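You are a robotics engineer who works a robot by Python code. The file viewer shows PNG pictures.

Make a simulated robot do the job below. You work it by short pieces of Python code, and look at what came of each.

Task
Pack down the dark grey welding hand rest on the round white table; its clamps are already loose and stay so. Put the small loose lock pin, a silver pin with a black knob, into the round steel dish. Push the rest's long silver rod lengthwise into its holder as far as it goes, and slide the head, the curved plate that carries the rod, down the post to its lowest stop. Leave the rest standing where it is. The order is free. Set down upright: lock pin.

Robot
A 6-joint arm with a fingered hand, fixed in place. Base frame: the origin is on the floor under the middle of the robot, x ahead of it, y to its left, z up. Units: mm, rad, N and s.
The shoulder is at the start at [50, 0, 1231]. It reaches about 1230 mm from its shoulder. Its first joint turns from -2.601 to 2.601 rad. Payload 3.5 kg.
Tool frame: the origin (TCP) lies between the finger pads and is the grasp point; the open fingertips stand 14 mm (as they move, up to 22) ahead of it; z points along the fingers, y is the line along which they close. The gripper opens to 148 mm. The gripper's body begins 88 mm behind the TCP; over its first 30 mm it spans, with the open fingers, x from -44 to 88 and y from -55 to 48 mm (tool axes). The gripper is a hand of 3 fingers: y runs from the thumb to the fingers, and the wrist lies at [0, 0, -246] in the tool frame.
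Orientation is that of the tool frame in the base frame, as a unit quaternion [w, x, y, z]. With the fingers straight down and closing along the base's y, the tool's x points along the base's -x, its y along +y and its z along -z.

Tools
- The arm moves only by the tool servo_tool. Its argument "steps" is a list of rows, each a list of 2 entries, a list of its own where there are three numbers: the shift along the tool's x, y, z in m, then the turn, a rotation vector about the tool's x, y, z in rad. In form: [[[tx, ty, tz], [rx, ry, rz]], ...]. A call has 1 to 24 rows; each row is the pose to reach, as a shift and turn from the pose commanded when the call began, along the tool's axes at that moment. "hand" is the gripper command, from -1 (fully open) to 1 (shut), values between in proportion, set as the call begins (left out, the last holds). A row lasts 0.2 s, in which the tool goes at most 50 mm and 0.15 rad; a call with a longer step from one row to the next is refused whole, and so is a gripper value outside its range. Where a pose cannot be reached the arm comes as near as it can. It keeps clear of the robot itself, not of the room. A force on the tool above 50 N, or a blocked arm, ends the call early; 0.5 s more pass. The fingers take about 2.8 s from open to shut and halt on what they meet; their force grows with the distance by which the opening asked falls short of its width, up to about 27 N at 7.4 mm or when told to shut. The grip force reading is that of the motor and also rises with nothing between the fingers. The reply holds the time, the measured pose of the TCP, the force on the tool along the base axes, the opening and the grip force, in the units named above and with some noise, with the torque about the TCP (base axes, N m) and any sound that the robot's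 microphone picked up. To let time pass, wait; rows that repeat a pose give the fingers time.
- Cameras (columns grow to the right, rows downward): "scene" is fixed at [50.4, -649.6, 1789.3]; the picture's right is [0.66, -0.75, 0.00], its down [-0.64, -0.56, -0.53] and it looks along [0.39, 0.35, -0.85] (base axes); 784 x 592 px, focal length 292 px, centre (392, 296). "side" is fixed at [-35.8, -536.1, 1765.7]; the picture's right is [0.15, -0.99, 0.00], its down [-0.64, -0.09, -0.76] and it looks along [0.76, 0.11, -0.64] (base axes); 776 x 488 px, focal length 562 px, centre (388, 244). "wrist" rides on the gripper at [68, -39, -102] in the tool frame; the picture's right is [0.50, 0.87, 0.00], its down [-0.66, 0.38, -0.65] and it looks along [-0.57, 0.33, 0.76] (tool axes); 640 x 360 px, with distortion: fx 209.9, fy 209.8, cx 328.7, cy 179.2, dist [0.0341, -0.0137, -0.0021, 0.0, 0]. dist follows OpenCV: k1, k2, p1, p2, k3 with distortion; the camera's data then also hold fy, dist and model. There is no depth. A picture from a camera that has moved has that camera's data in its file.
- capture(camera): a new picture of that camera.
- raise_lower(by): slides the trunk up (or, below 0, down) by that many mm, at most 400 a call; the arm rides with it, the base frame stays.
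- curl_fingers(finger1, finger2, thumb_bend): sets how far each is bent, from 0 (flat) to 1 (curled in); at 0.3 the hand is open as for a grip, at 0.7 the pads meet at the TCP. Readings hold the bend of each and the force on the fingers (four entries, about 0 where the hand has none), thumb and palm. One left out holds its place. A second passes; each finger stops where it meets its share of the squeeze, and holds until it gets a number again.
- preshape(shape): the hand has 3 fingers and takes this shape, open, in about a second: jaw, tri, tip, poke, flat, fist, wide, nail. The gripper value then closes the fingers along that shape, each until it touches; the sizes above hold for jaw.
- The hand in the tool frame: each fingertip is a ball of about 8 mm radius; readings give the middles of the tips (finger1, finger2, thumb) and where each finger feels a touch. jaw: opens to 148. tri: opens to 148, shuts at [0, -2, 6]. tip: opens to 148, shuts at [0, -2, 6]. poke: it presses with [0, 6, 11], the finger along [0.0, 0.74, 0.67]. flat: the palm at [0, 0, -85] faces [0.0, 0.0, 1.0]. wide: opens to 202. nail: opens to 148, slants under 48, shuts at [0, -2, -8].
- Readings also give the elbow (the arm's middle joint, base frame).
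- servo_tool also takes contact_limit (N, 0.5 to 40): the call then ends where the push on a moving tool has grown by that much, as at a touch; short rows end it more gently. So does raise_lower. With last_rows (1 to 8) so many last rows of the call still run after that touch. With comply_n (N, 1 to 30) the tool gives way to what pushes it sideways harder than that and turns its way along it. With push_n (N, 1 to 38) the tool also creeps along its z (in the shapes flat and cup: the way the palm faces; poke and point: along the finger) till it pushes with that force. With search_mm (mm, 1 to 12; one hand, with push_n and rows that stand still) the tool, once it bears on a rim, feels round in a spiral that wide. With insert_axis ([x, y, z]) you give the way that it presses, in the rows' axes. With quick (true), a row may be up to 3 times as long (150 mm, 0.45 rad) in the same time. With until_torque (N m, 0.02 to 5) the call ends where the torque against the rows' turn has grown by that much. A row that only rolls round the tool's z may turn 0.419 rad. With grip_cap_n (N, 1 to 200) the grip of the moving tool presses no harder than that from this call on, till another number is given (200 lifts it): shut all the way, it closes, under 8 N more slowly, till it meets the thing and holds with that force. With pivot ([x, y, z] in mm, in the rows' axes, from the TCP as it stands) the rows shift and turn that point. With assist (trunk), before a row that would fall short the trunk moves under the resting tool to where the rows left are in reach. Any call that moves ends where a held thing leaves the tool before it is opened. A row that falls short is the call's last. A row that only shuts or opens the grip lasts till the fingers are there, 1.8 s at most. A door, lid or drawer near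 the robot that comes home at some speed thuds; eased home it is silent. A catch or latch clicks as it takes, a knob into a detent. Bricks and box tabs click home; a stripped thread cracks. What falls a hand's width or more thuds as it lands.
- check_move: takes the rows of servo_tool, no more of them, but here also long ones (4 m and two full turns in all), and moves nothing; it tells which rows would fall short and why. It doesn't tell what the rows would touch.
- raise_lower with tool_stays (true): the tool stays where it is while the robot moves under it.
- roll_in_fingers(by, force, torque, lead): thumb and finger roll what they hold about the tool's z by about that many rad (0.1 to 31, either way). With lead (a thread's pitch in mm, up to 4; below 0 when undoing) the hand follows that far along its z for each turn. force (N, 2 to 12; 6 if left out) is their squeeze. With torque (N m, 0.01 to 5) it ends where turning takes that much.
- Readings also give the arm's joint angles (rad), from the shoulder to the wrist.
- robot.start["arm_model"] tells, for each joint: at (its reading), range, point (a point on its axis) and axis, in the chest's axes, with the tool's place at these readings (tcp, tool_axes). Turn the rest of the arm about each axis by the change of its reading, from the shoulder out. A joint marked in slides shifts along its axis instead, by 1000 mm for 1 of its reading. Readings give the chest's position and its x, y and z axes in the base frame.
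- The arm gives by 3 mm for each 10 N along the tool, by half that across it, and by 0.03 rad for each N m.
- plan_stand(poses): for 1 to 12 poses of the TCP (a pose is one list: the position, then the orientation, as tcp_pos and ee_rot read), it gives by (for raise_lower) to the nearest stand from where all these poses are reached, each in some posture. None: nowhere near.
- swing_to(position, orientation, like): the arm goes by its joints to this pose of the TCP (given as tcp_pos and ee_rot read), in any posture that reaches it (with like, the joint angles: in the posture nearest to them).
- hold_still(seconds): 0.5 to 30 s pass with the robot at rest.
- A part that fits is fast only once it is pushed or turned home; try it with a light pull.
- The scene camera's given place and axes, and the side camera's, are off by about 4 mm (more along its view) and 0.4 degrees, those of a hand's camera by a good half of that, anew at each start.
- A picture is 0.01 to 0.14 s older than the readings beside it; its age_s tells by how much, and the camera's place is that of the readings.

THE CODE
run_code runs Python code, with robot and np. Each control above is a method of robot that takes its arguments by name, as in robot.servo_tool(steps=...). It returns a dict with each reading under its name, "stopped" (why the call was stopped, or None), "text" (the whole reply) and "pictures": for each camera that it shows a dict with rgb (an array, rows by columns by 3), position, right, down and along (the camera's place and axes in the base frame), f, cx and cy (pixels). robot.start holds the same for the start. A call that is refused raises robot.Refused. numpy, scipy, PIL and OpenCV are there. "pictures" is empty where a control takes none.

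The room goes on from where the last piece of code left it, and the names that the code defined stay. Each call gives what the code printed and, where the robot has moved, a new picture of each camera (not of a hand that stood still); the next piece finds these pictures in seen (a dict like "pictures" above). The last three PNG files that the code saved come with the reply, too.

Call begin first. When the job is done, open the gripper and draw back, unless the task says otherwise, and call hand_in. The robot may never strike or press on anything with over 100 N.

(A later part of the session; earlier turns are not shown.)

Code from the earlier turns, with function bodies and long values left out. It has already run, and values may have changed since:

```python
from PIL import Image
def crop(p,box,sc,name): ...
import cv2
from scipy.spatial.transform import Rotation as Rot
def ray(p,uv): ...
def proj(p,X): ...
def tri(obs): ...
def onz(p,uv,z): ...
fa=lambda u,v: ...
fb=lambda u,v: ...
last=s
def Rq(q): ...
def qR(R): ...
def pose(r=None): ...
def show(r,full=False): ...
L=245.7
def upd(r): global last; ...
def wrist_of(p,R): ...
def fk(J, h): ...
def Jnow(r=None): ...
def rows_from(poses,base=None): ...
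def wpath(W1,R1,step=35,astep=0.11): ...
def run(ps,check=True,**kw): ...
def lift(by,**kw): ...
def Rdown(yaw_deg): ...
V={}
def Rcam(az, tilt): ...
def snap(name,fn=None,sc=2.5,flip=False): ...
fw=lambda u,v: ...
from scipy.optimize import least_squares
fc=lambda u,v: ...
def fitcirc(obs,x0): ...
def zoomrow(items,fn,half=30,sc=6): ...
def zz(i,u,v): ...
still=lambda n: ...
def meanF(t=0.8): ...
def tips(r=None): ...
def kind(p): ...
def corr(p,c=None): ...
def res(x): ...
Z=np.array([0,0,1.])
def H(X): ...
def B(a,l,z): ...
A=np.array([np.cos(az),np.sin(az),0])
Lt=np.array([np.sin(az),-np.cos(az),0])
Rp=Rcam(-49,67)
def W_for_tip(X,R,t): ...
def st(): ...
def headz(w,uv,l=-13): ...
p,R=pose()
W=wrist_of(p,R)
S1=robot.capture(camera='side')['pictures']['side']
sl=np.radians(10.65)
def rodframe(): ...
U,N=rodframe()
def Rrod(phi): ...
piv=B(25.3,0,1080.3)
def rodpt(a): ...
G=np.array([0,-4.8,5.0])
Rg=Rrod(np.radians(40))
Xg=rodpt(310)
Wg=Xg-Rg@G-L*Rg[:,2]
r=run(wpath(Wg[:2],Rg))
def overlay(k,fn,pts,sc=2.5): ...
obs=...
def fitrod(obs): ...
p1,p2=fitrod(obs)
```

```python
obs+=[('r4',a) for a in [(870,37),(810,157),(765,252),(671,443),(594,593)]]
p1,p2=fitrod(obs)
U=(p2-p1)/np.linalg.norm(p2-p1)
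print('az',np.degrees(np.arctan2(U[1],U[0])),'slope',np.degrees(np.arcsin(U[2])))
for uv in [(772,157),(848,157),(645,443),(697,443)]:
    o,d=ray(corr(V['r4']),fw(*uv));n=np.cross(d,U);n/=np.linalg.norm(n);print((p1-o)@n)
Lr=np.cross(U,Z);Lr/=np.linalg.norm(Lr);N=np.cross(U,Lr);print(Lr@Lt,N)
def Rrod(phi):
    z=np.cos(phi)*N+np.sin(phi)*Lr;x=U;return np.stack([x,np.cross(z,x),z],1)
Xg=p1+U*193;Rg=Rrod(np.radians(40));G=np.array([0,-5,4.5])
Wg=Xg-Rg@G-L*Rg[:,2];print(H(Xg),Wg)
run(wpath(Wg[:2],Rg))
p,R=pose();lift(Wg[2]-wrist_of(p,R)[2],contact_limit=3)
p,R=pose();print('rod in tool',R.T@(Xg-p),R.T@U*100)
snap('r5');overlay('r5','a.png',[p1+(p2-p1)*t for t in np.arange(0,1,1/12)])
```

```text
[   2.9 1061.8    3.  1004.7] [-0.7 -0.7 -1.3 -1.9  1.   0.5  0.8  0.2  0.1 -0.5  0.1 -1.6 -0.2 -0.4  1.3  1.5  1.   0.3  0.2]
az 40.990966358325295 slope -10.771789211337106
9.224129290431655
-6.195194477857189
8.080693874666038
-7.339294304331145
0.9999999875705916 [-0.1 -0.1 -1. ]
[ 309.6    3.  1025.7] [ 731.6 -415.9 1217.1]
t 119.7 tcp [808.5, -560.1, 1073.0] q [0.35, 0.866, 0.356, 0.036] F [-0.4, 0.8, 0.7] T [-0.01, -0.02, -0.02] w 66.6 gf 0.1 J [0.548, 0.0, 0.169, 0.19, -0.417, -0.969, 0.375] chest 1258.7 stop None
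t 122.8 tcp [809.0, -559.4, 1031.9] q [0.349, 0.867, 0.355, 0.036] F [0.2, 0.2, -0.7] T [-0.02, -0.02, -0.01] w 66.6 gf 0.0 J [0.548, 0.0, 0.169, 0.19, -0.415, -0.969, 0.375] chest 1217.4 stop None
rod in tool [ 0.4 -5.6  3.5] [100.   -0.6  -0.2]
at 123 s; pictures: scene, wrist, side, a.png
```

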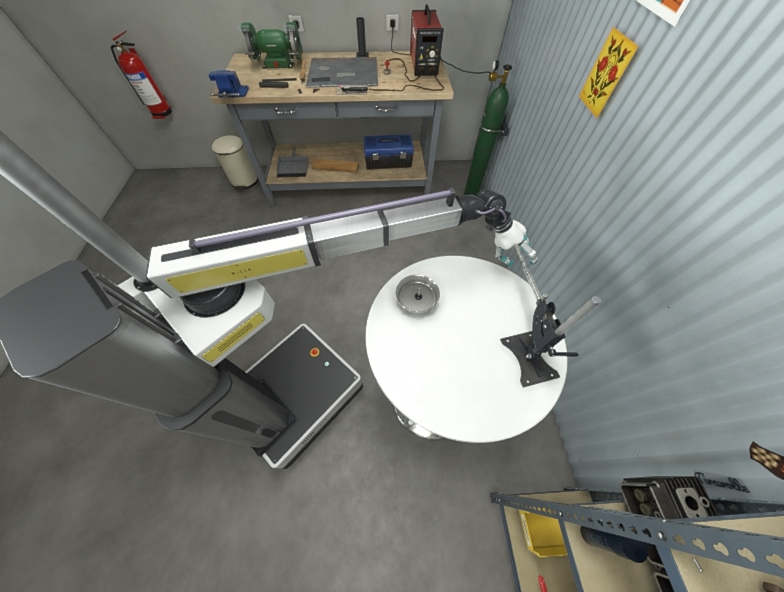

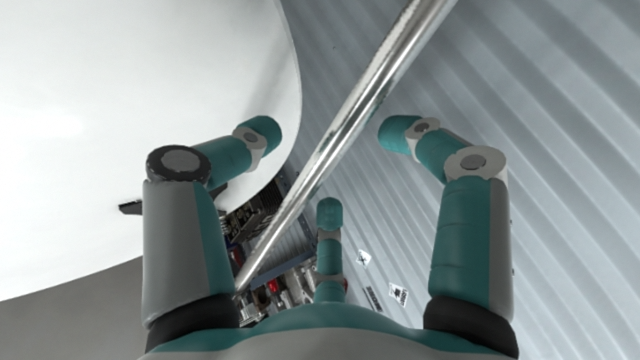

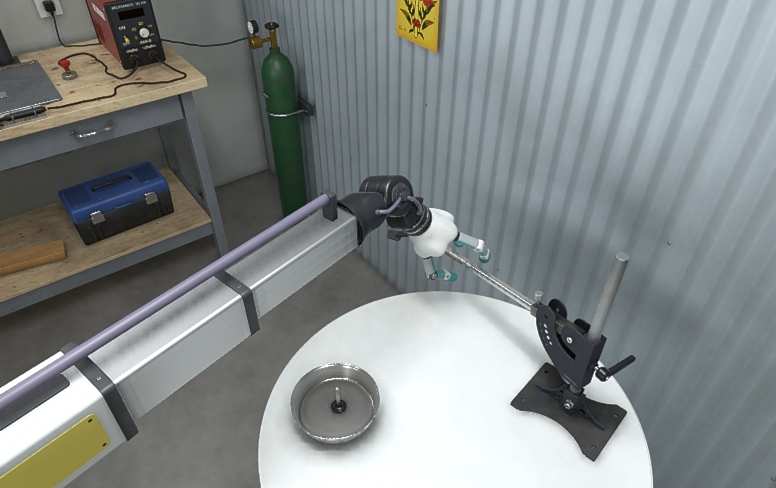

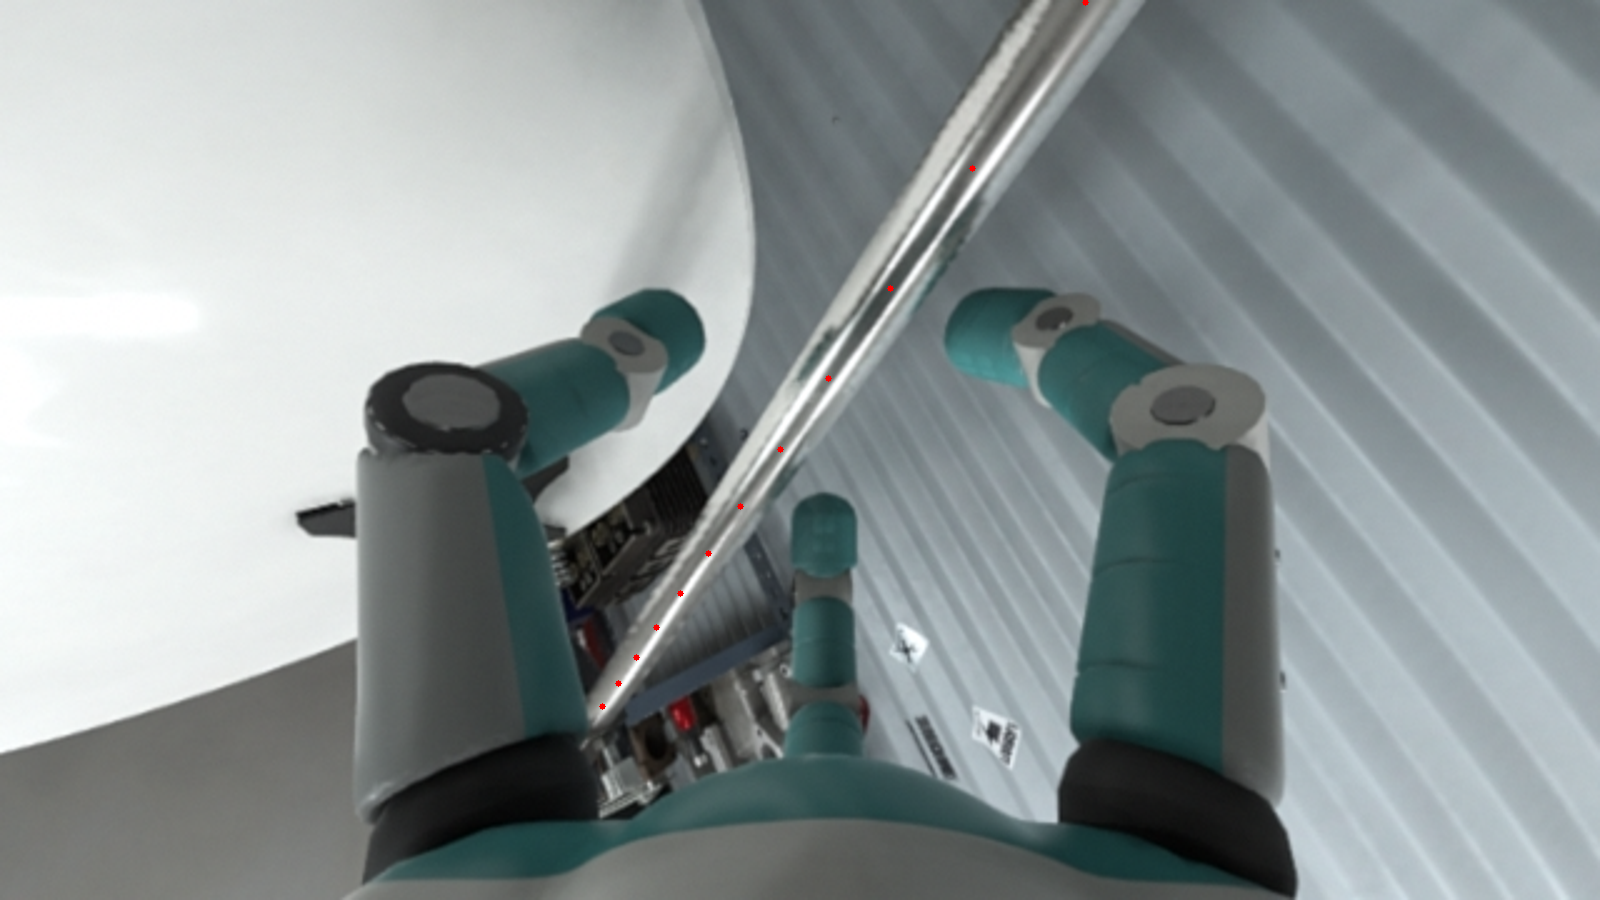

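```python
def st2(t=0.6):
    r=upd(robot.hold_still(seconds=t));F=np.array(r['mean force']);p,R=pose()
    print('  s',round(float((Xg-(p+R@G))@U),1),'off(l,n)',np.array([((p+R@G)-Xg)@v for v in (Lr,N)]),'F(u,l,n)',np.array([F@v for v in (U,Lr,N)]),'ff',r['finger forces'],'w',r['grip_width'],'tips',r['fingertips'],'touch',r.get('touch'))
    return np.array([F@v for v in (U,Lr,N)])
st2()
r=upd(robot.servo_tool(steps=still(2),hand=0.6));st2()
r=upd(robot.servo_tool(steps=still(10),hand=1.0,grip_cap_n=7));st2()
snap('r6','a.png')
```

```text
s 0.6 off(l,n) [1.  0.3] F(u,l,n) [ 0.  -0.1 -0.1] ff [0.0, 0.0, 0.0, 0.0, 0.0, 0.0] w 66.6 tips [[35.7, 21.7, 6.6], [-35.6, 20.0, 5.8], [0.8, -40.8, 5.5]] touch None
  s 0.4 off(l,n) [1.2 0.6] F(u,l,n) [-0.1  0.3 -0. ] ff [0.0, 0.0, 0.1, 0.1, 0.0, 0.0] w 29.5 tips [[19.6, 10.5, 5.5], [-20.4, 12.6, 5.6], [0.0, -23.6, 6.0]] touch None
  s 0.6 off(l,n) [0.7 1.2] F(u,l,n) [-1.4  1.7  0.2] ff [0.0, 0.0, 0.1, 0.1, 7.0, 0.2] w 10.3 tips [[7.6, 2.3, 6.5], [-4.6, 3.1, 6.2], [0.2, -19.8, 6.3]] touch [None, None, [-0.5, -15.4, 2.0]]
at 129 s; pictures: scene, wrist, side, a.png
```

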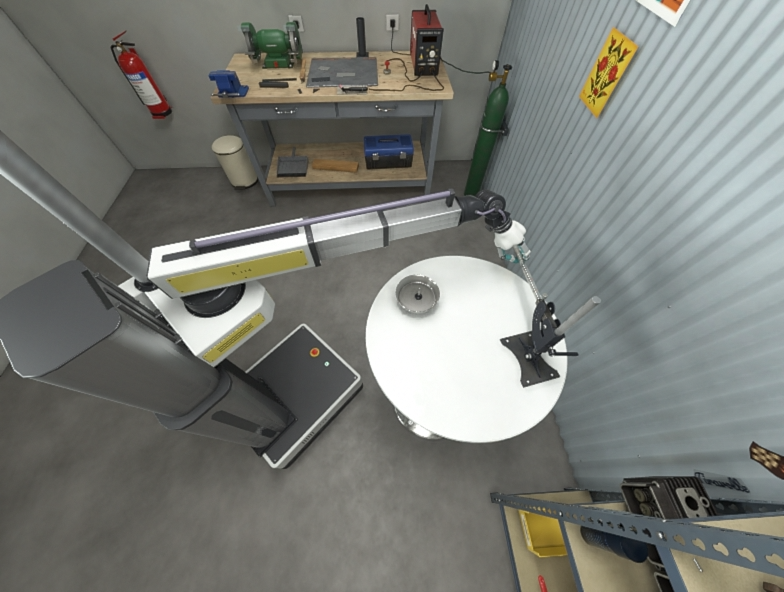

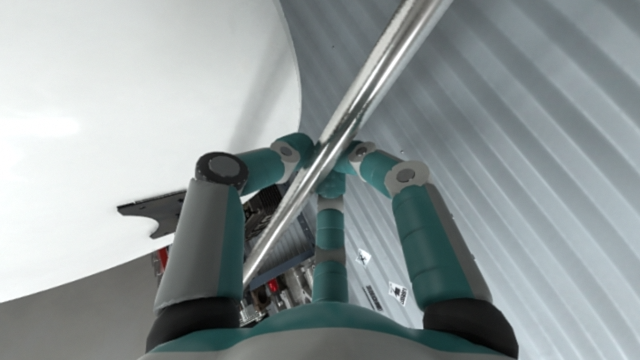

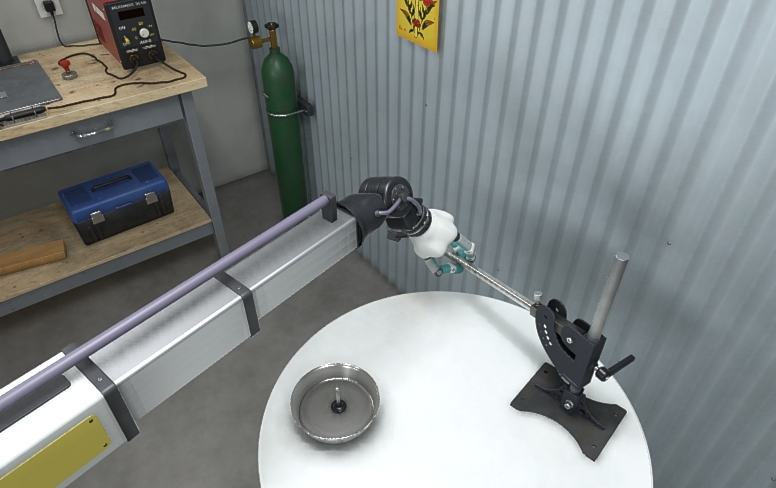

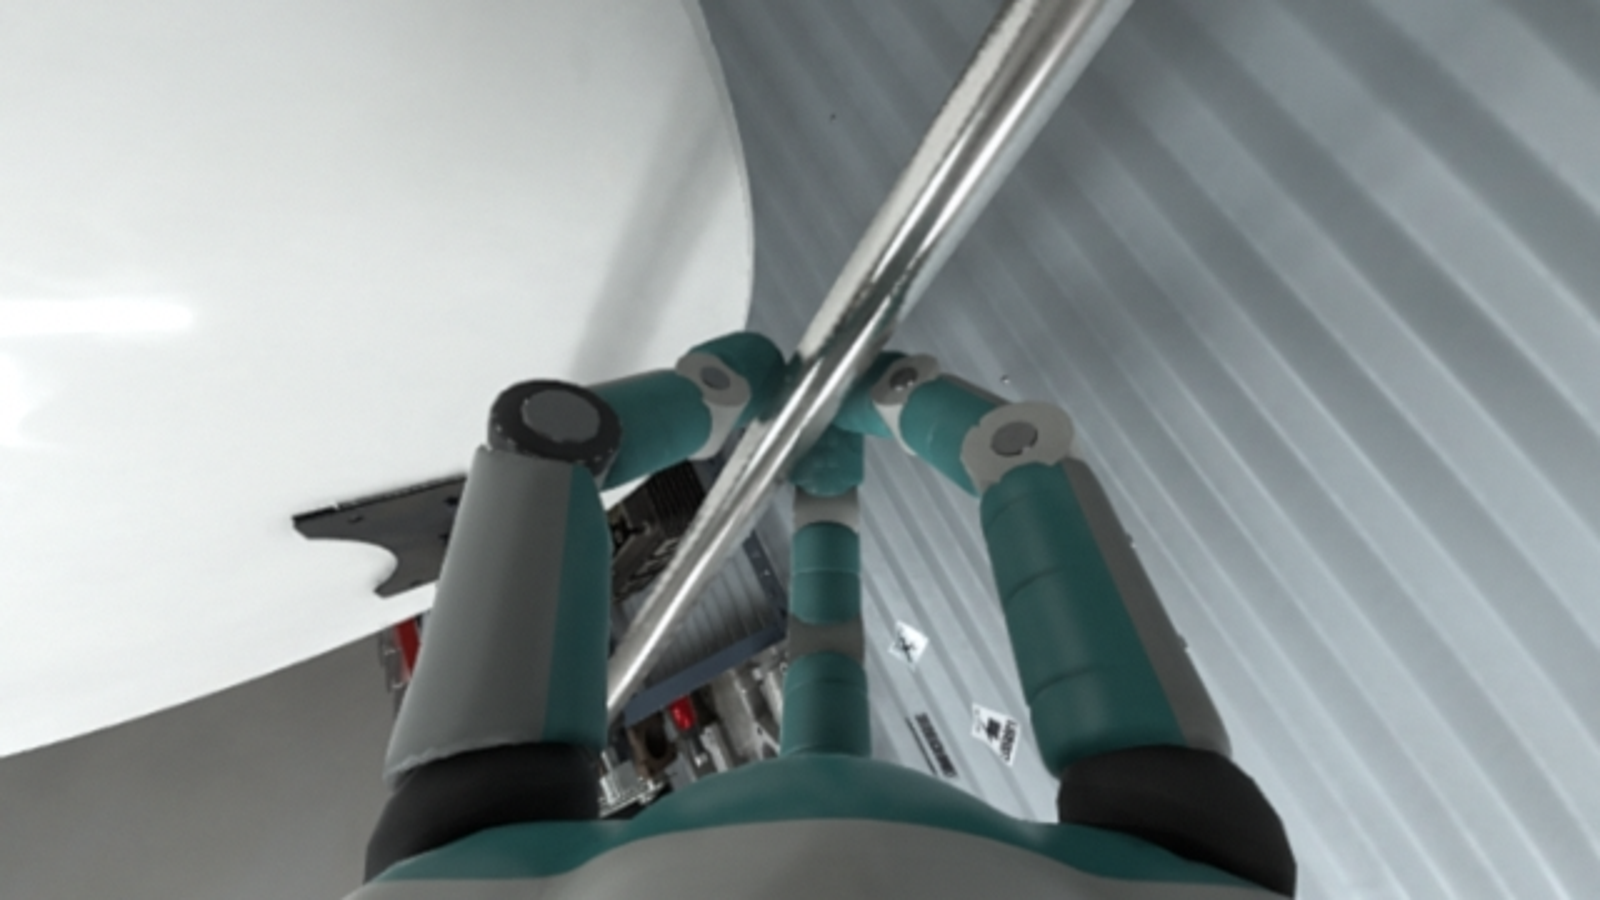

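```python
def capS(): return robot.capture(camera='side')['pictures']['side']
S2=capS()
def cmp(Sa,Sb,box,sc,fn):
    a=cv2.cvtColor(Sa['rgb'],cv2.COLOR_RGB2GRAY);b=cv2.cvtColor(Sb['rgb'],cv2.COLOR_RGB2GRAY)
    im=Image.fromarray(np.dstack([a,b,b])).crop(box);im.resize((int(im.width*sc),int(im.height*sc)),Image.BICUBIC).save(fn)
cmp(S1,S2,(420,230,660,480),4.5,'a.png')
crop(V['r6'],(250,110,400,230),8,'b.png')
st2();print(last['text'])
```

```text
s 0.6 off(l,n) [0.6 1.1] F(u,l,n) [-2.1  1.7  0.7] ff [0.0, 0.1, 0.0, 0.1, 6.9, 0.0] w 10.3 tips [[7.6, 2.3, 6.5], [-4.6, 3.1, 6.2], [0.2, -19.8, 6.3]] touch [None, None, [-0.7, -14.5, 1.6]]
time_s: 130.0
tcp_pos: [808.4, -559.2, 1031.3]
ee_rot: [0.352, 0.866, 0.354, 0.037]
ft_force: [-1.9, -1.7, -0.4]
mean force: [-0.53, -2.65, -0.26]
wrist_torque: [-0.01, -0.02, 0.07]
grip_width: 10.3
gripper_force: 7.0
shape: jaw
bend: [0.7, 0.71, 0.64]
finger forces: [0.0, 0.1, 0.0, 0.1, 6.9, 0.0]
fingertips: [[7.6, 2.3, 6.5], [-4.6, 3.1, 6.2], [0.2, -19.8, 6.3]]
touch: [-, -, [-0.7, -14.5, 1.6]]
joint angles: [0.548, 0.0, 0.169, 0.19, -0.419, -0.963, 0.379]
elbow: [645.9, -363.0, 1217.9]
trunk travel left (down, up): [-731.0, 239.0]
chest position: [-1.3, -0.2, 1216.2]
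chest axes: [[1.0, -0.0001, -0.0002], [0.0001, 1.0, 0.0004], [0.0002, -0.0004, 1.0]]
at 130 s; pictures: scene, wrist, side, a.png, b.png
```

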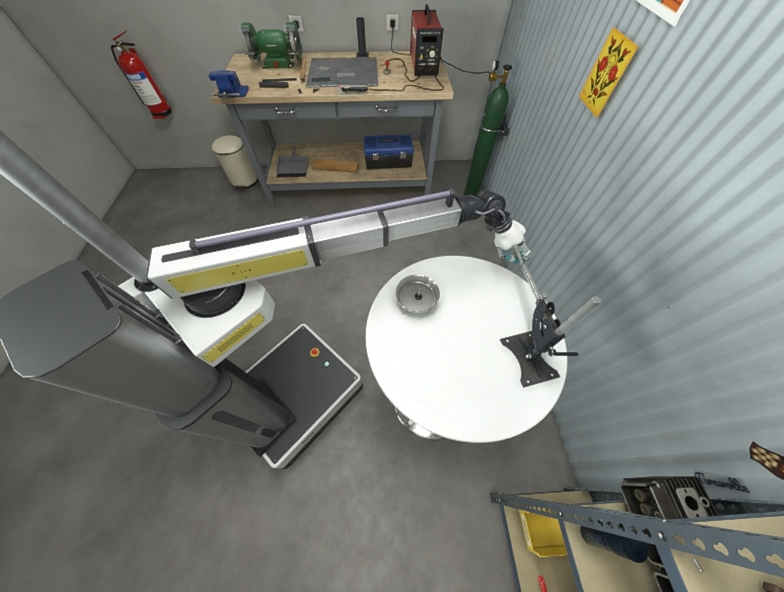

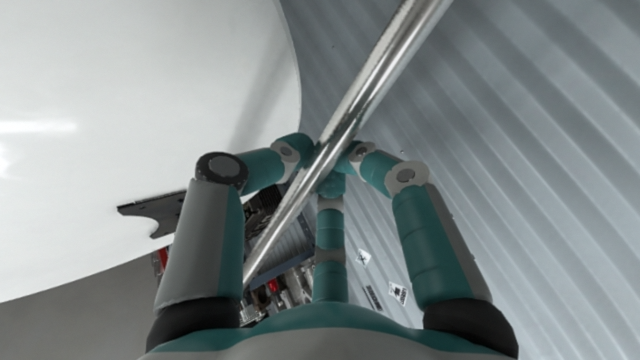

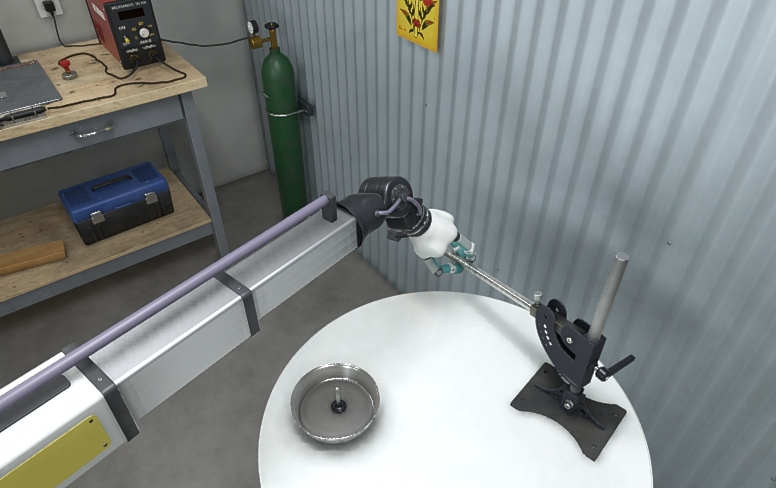

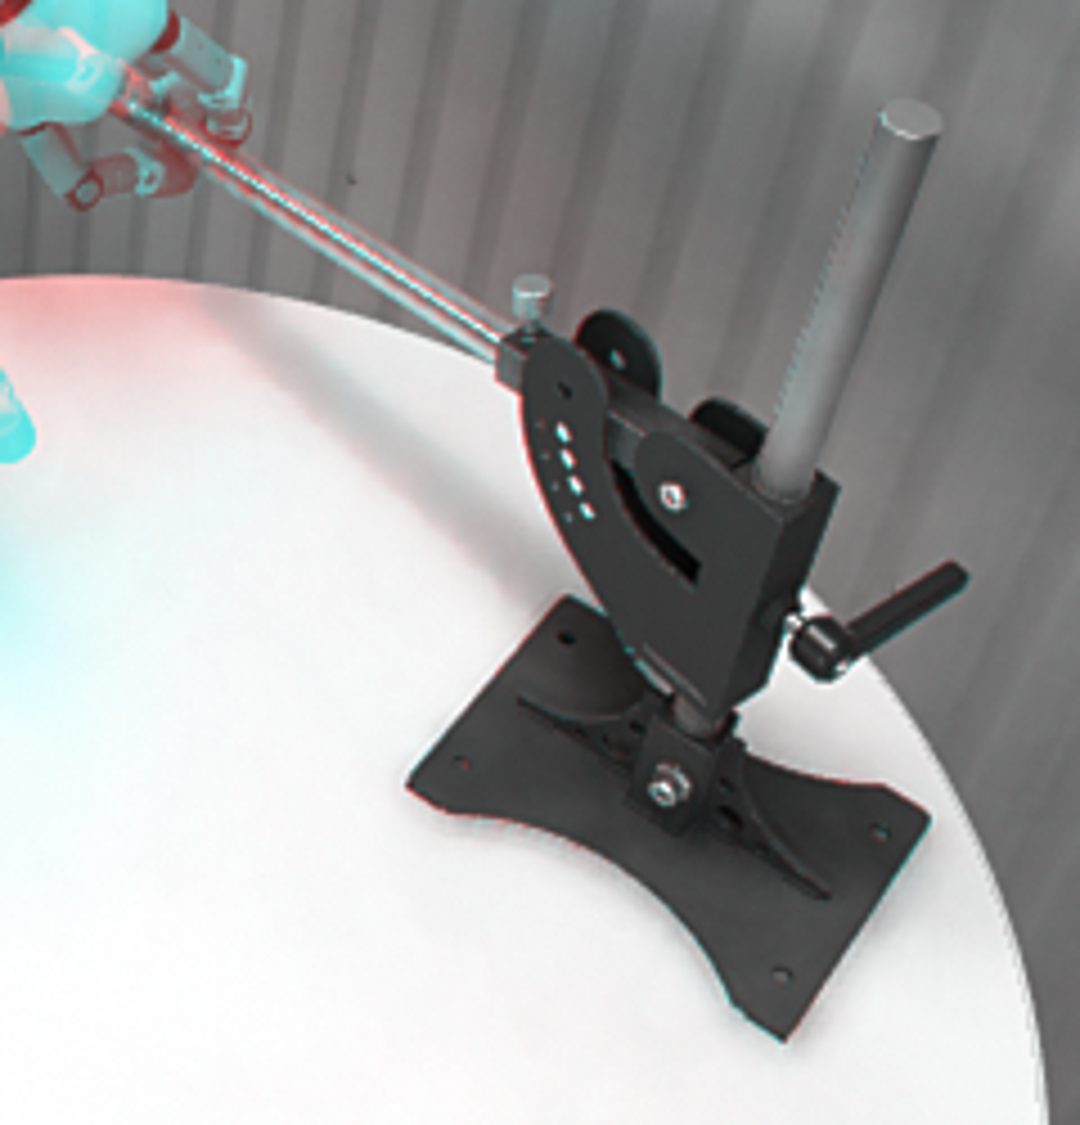

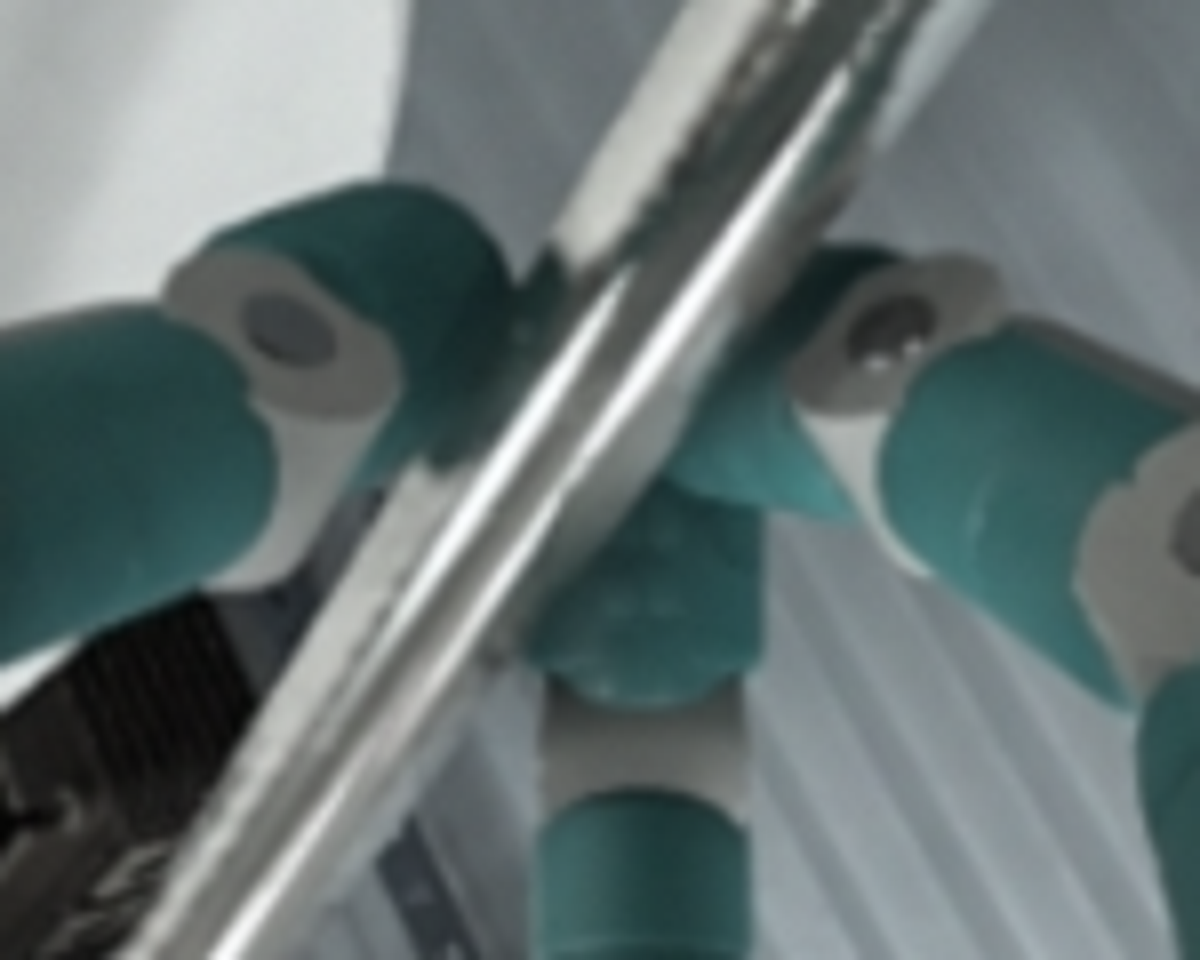

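```python
from scipy.optimize import brentq
G2=np.array([0,-8,0.5])
p,R=pose();Xa=p+R@G2
U2=Xa-B(25.3,2.9,1080.0);U2/=np.linalg.norm(U2);print('U2 az',np.degrees(np.arctan2(U2[1],U2[0])),'slope',np.degrees(np.arcsin(U2[2])))
def pushrows(d,step=3.0,Ud=None):
    Ud=U2 if Ud is None else Ud
    p0,R0=pose();X0=p0+R0@G2;h=wrist_of(p0,R0)[2];n=int(np.ceil(abs(d)/step));ps=[]
    for t in np.linspace(0,d,n+1)[1:]:
        def f(a,ret=False):
            R=Rot.from_rotvec(Ud*a).as_matrix()@R0;p=X0-Ud*t-R@G2
            return (p,R) if ret else wrist_of(p,R)[2]-h
        ps.append(f(brentq(f,-0.35,0.35),True))
    return ps
r=run(pushrows(15),contact_limit=5);st2()
S3=capS();cmp(S2,S3,(370,180,660,480),3.8,'a.png')
snap('r7')
```

```text
U2 az 41.84717172707576 slope -10.804584041093028
t 131.4 tcp [797.5, -568.3, 1033.5] q [0.36, 0.863, 0.352, 0.041] F [2.2, -0.5, -5.0] T [0.02, -0.03, 0.01] w 10.4 gf 7.1 J [0.564, 0.0, 0.164, 0.185, -0.419, -0.939, 0.37] chest 1216.2 stop None
  s 15.0 off(l,n) [0.5 1.5] F(u,l,n) [2.3 1.2 3.6] ff [0.0, 0.1, 0.0, 0.0, 7.3, 0.0] w 10.4 tips [[7.6, 2.3, 6.5], [-4.6, 3.3, 5.8], [0.2, -19.8, 6.3]] touch [None, None, [0.2, -16.2, 0.9]]
at 132 s; pictures: scene, wrist, side, a.png
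```

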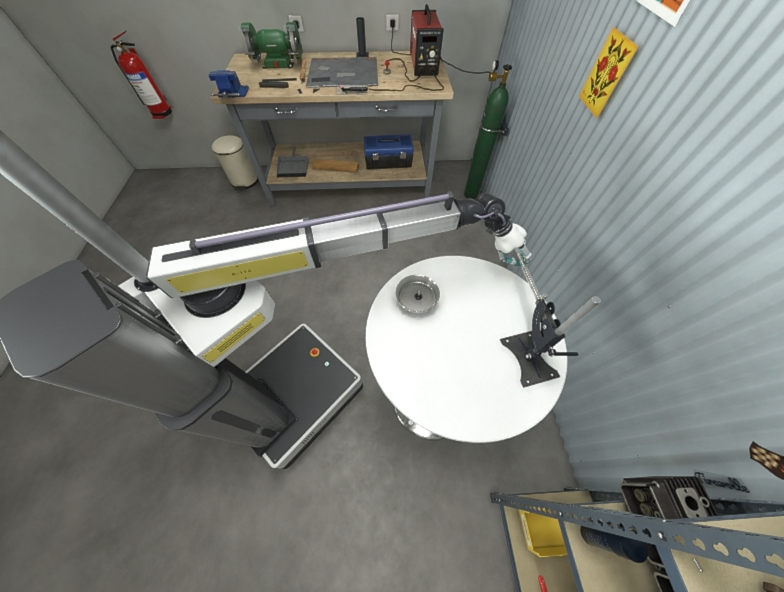

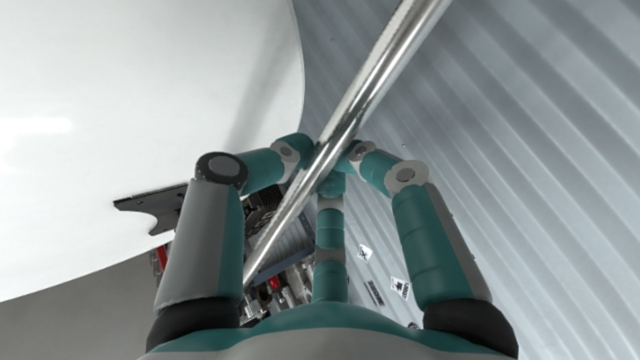

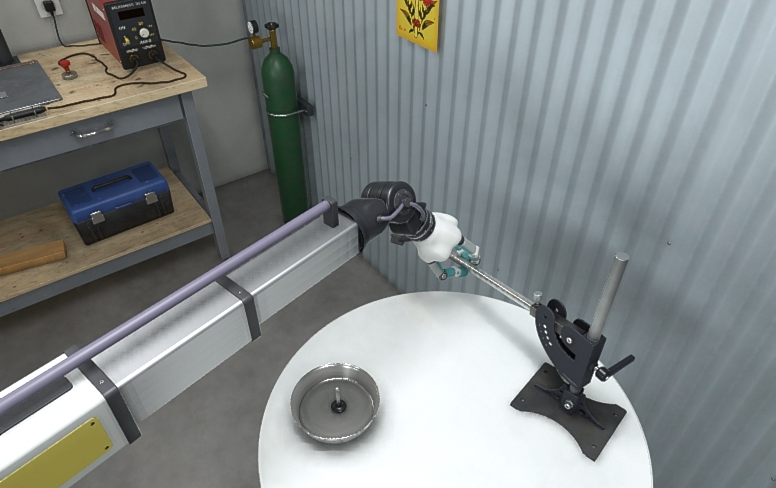

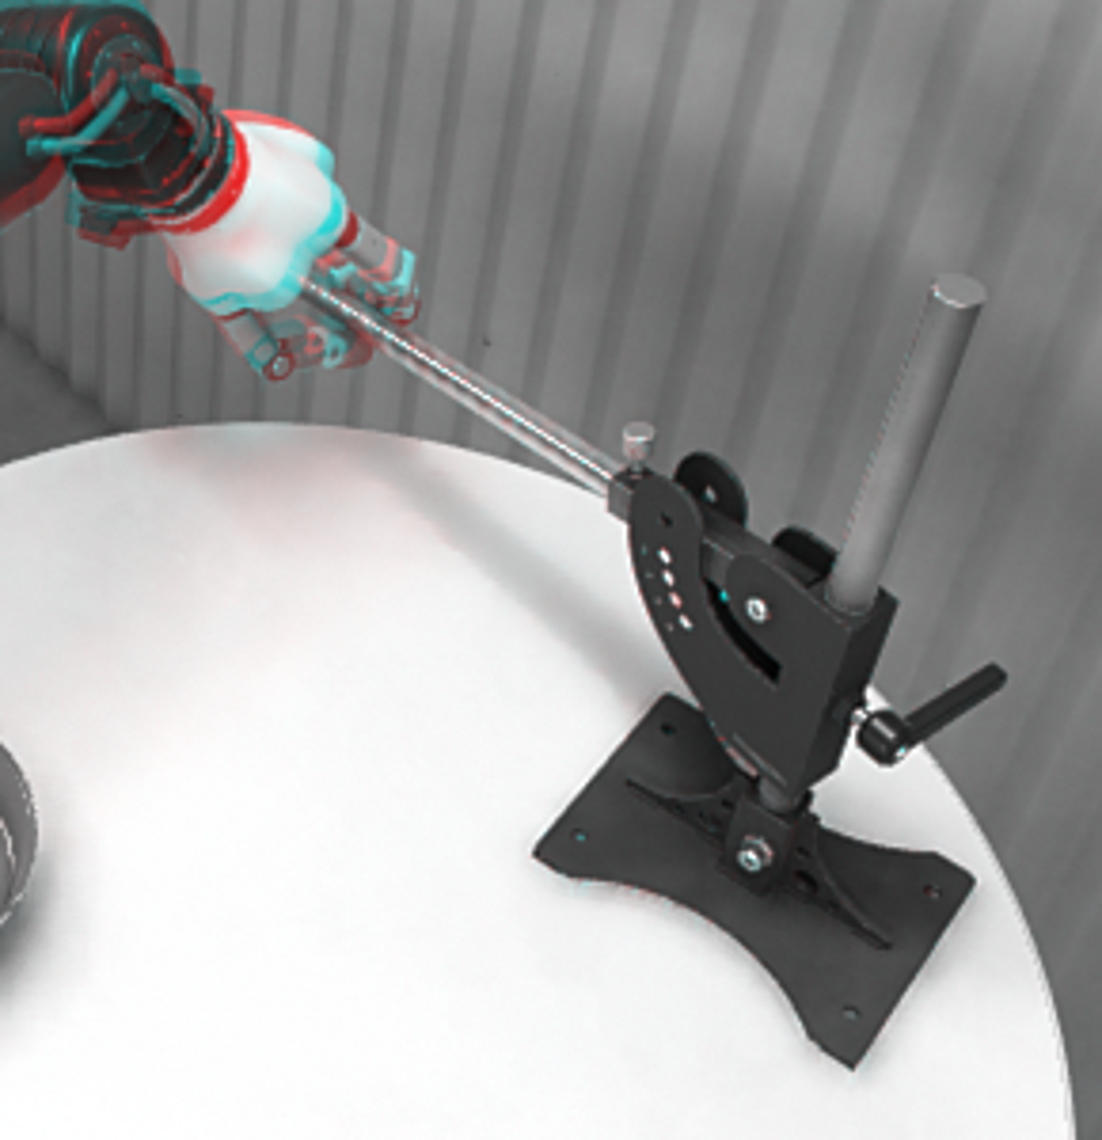

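```python
def relieve(F):
    if abs(F[2])>2.0:
        upd(robot.raise_lower(by=float(-np.clip(F[2]*0.22,-1.2,1.2))));return st2()
    return F
F=relieve(st2())
for i in range(4):
    r=run(pushrows(12,2.0),contact_limit=5);F=st2()
    if r is None or r['stopped'] or F[0]>6: break
    F=relieve(F)
S4=capS();cmp(S3,S4,(370,180,660,480),3.8,'a.png')
snap('r8')
```

```text
s 15.0 off(l,n) [0.5 1.5] F(u,l,n) [1.3 0.8 3.8] ff [0.0, 0.0, 0.1, 0.0, 7.1, 0.1] w 10.4 tips [[7.6, 2.3, 6.5], [-4.6, 3.3, 5.8], [0.2, -19.8, 6.3]] touch [None, None, [0.1, -16.7, 1.4]]
  s 15.1 off(l,n) [0.5 1.5] F(u,l,n) [0.8 1.3 2.8] ff [0.0, 0.0, 0.1, 0.1, 6.9, 0.0] w 10.4 tips [[7.6, 2.3, 6.5], [-4.6, 3.3, 5.8], [0.2, -19.8, 6.3]] touch [None, None, [0.7, -16.0, 1.0]]
t 135.1 tcp [789.9, -576.1, 1036.6] q [0.364, 0.861, 0.352, 0.042] F [2.1, 0.5, -2.7] T [-0.01, -0.05, 0.04] w 9.3 gf 6.7 J [0.578, 0.0, 0.162, 0.183, -0.414, -0.925, 0.358] chest 1216.2 stop None
  s 26.8 off(l,n) [1.4 0.9] F(u,l,n) [2.1 1.9 2.2] ff [0.1, 0.1, 0.1, 0.0, 5.5, 0.1] w 9.2 tips [[7.6, 2.3, 6.5], [-4.1, 3.7, 5.5], [-0.1, -19.5, 6.0]] touch [None, None, [-0.1, -15.1, 0.1]]
  s 26.9 off(l,n) [1.6 1.2] F(u,l,n) [1.7 2.1 1.8] ff [0.0, 0.0, 0.0, 0.0, 5.4, 0.0] w 9.2 tips [[7.6, 2.3, 6.5], [-4.1, 3.7, 5.5], [-0.1, -19.5, 6.0]] touch [None, None, [0.3, -15.0, -0.5]]
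t 138.4 tcp [781.1, -583.1, 1038.3] q [0.369, 0.858, 0.354, 0.046] F [1.9, -0.3, -3.0] T [-0.06, -0.03, 0.0] w 9.2 gf 6.8 J [0.593, 0.0, 0.159, 0.18, -0.403, -0.902, 0.337] chest 1215.8 stop None
  s 37.7 off(l,n) [1. 1.] F(u,l,n) [1.9 1.3 2.8] ff [0.0, 0.0, 0.0, 0.1, 5.1, 0.1] w 9.1 tips [[7.1, 1.9, 5.3], [-3.6, 1.8, 6.6], [-0.1, -18.1, 6.4]] touch [None, None, [0.0, -16.0, -1.0]]
  s 37.9 off(l,n) [1.  1.1] F(u,l,n) [1.7 1.3 2.4] ff [0.0, 0.1, 0.0, 0.1, 5.1, 0.0] w 9.1 tips [[7.1, 1.9, 5.3], [-3.6, 1.8, 6.6], [-0.1, -18.1, 6.4]] touch [None, None, [-0.2, -14.8, -0.6]]
t 141.7 tcp [771.7, -591.1, 1039.7] q [0.38, 0.854, 0.352, 0.049] F [2.0, 0.3, -3.8] T [-0.02, -0.02, 0.02] w 8.5 gf 7.0 J [0.607, 0.0, 0.157, 0.176, -0.407, -0.878, 0.332] chest 1212.7 stop None
  s 50.1 off(l,n) [1.1 1.9] F(u,l,n) [2.1 1.1 3.8] ff [0.1, 0.0, 0.0, 0.0, 5.0, 0.1] w 8.5 tips [[7.1, 0.9, 6.5], [-4.2, 1.1, 5.5], [0.1, -16.7, 5.0]] touch [None, None, [-0.8, -14.8, -1.5]]
  s 50.4 off(l,n) [0.9 2.4] F(u,l,n) [1.3 1.5 1.7] ff [0.1, 0.1, 0.1, 0.0, 4.2, 0.0] w 8.4 tips [[7.1, 0.9, 6.5], [-4.2, 1.1, 5.5], [0.1, -16.7, 5.0]] touch [None, None, [0.1, -13.9, -3.1]]
t 145.1 tcp [763.7, -600.3, 1041.5] q [0.382, 0.853, 0.351, 0.051] F [2.3, 0.6, -2.9] T [-0.05, 0.0, 0.03] w 6.8 gf 7.2 J [0.621, 0.0, 0.154, 0.175, -0.4, -0.864, 0.319] chest 1212.8 stop None
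  s 62.2 off(l,n) [2.9 2.4] F(u,l,n) [2.2 1.7 3.4] ff [0.0, 0.1, 0.1, 0.0, 5.5, 0.1] w 6.8 tips [[7.4, 0.8, 6.1], [-4.2, 1.1, 5.5], [-0.3, -16.9, 4.9]] touch [None, None, [0.4, -14.8, -2.5]]
  s 62.6 off(l,n) [3.  2.8] F(u,l,n) [1.5 1.4 3.1] ff [0.0, 0.1, 0.0, 0.0, 4.7, 0.0] w 6.9 tips [[7.4, 0.8, 6.1], [-4.2, 1.1, 5.5], [-0.3, -16.9, 4.9]] touch [None, None, [-0.4, -14.0, -4.2]]
at 147 s; pictures: scene, wrist, side, a.png
```

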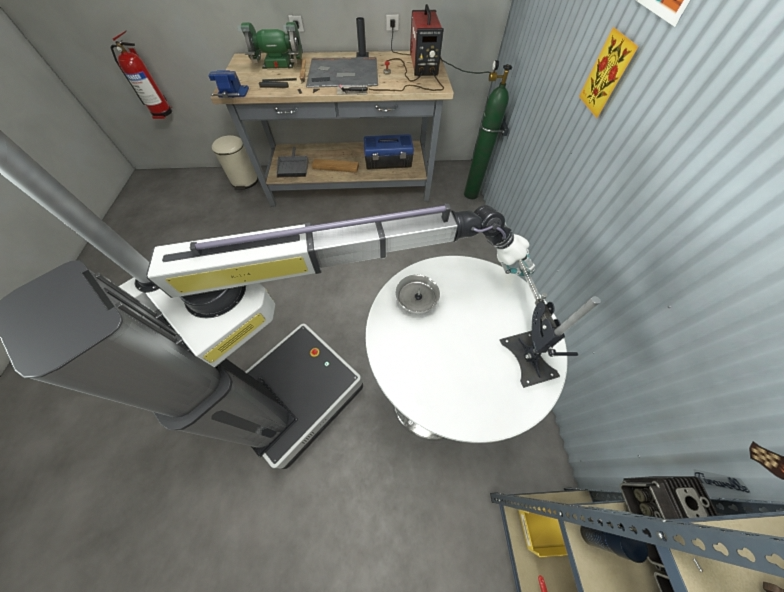

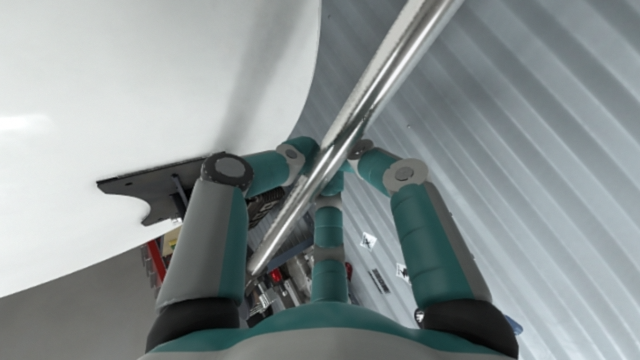

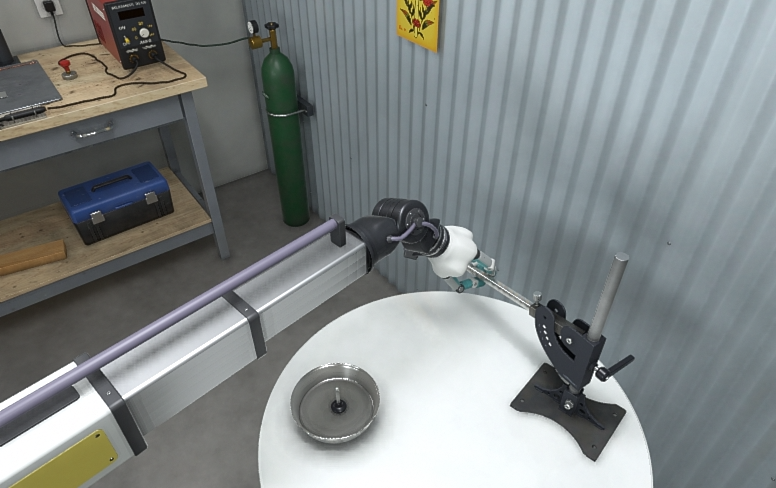

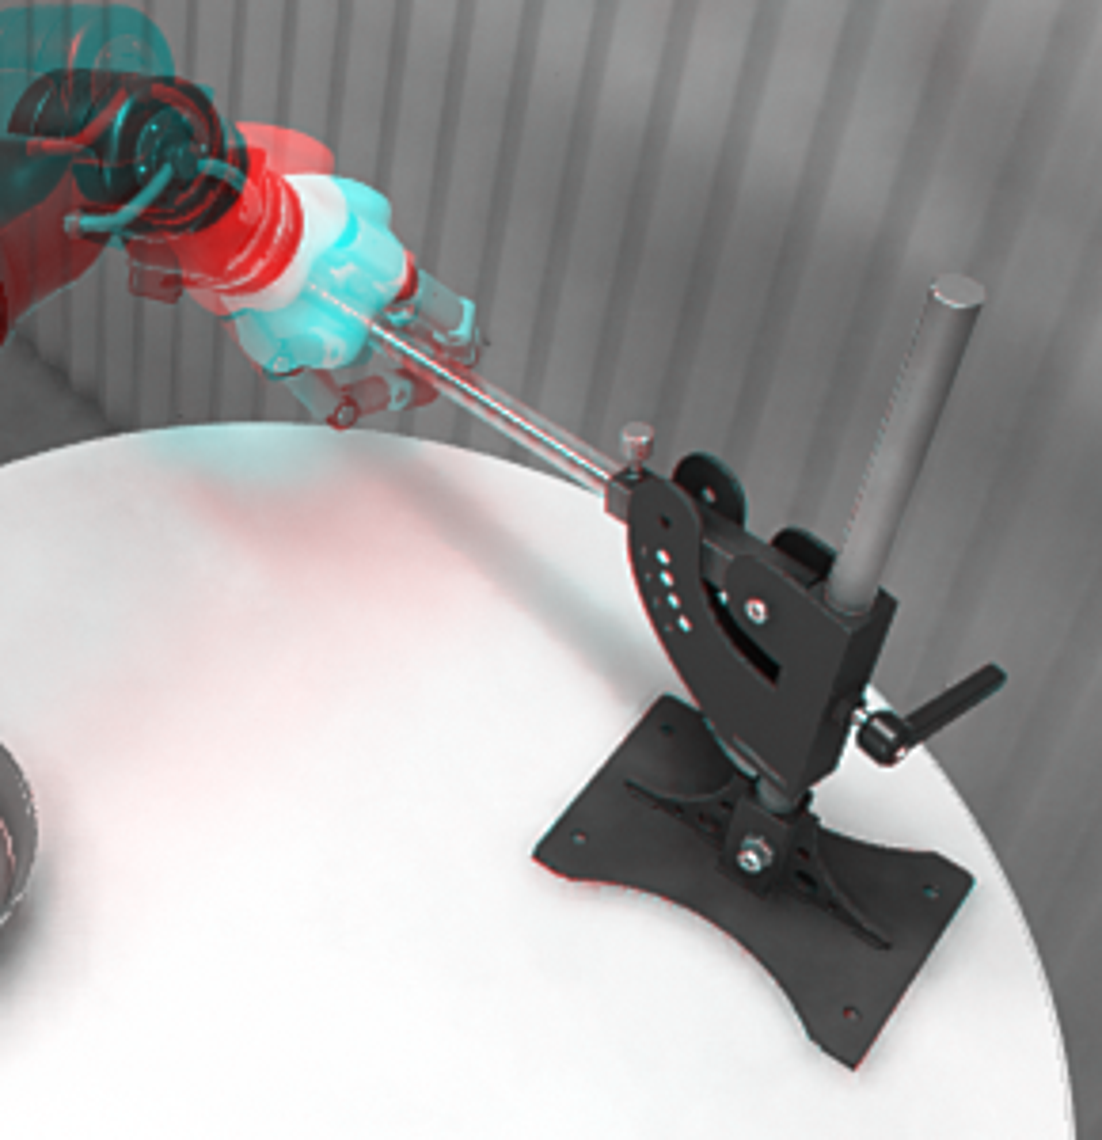

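```python
r=upd(robot.servo_tool(steps=still(3),hand=0.1));st2()
snap('r9')
lift(70,contact_limit=3)
p,R=pose();W=wrist_of(p,R)
r=run(wpath((W-Lt*70-A*30)[:2],R))
r=upd(robot.servo_tool(steps=still(2),hand=-1))
r=run(wpath([560,-390],Rcam(-35,28)));print(H(tips()))
snap('r10','a.png')
S5=capS();C5=robot.capture(camera='scene')['pictures']['scene']
overlay('r9','b.png',[p1+(p2-p1)*t for t in np.arange(0,0.8,1/12)])
crop(C5,(480,190,620,400),5,'c.png')
```

```text
s 63.4 off(l,n) [2.6 3.1] F(u,l,n) [-0.4  0.3 -0.2] ff [0.0, 0.0, 0.0, 0.1, 0.1, 0.0] w 66.4 tips [[36.1, 20.3, 6.8], [-35.5, 20.8, 6.5], [-0.3, -41.0, 5.8]] touch None
t 154.8 tcp [761.5, -601.3, 1110.9] q [0.384, 0.853, 0.351, 0.052] F [0.0, 0.8, 0.0] T [0.04, -0.01, -0.02] w 65.6 gf 0.2 J [0.623, 0.0, 0.155, 0.175, -0.4, -0.864, 0.316] chest 1282.4 stop None
t 155.9 tcp [694.2, -567.9, 1109.8] q [0.384, 0.853, 0.351, 0.052] F [-0.6, -0.1, 0.2] T [0.03, 0.0, 0.01] w 65.6 gf 0.1 J [0.642, 0.0, 0.117, 0.138, -0.382, -0.855, 0.291] chest 1282.4 stop None
t 160.5 tcp [653.9, -457.3, 1066.2] q [0.241, 0.522, 0.818, -0.012] F [0.7, -0.4, 0.3] T [0.01, 0.0, 0.01] w 147.5 gf 0.0 J [0.653, 0.0, 0.091, 0.11, 0.019, -1.082, -1.094] chest 1282.4 stop None
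[[ 321.1 -222.8 1041.5]
 [ 278.5 -100.8 1099.3]
 [ 182.9 -189.5 1041. ]]
at 160 s; pictures: scene, wrist, side, a.png, b.png, c.png
```

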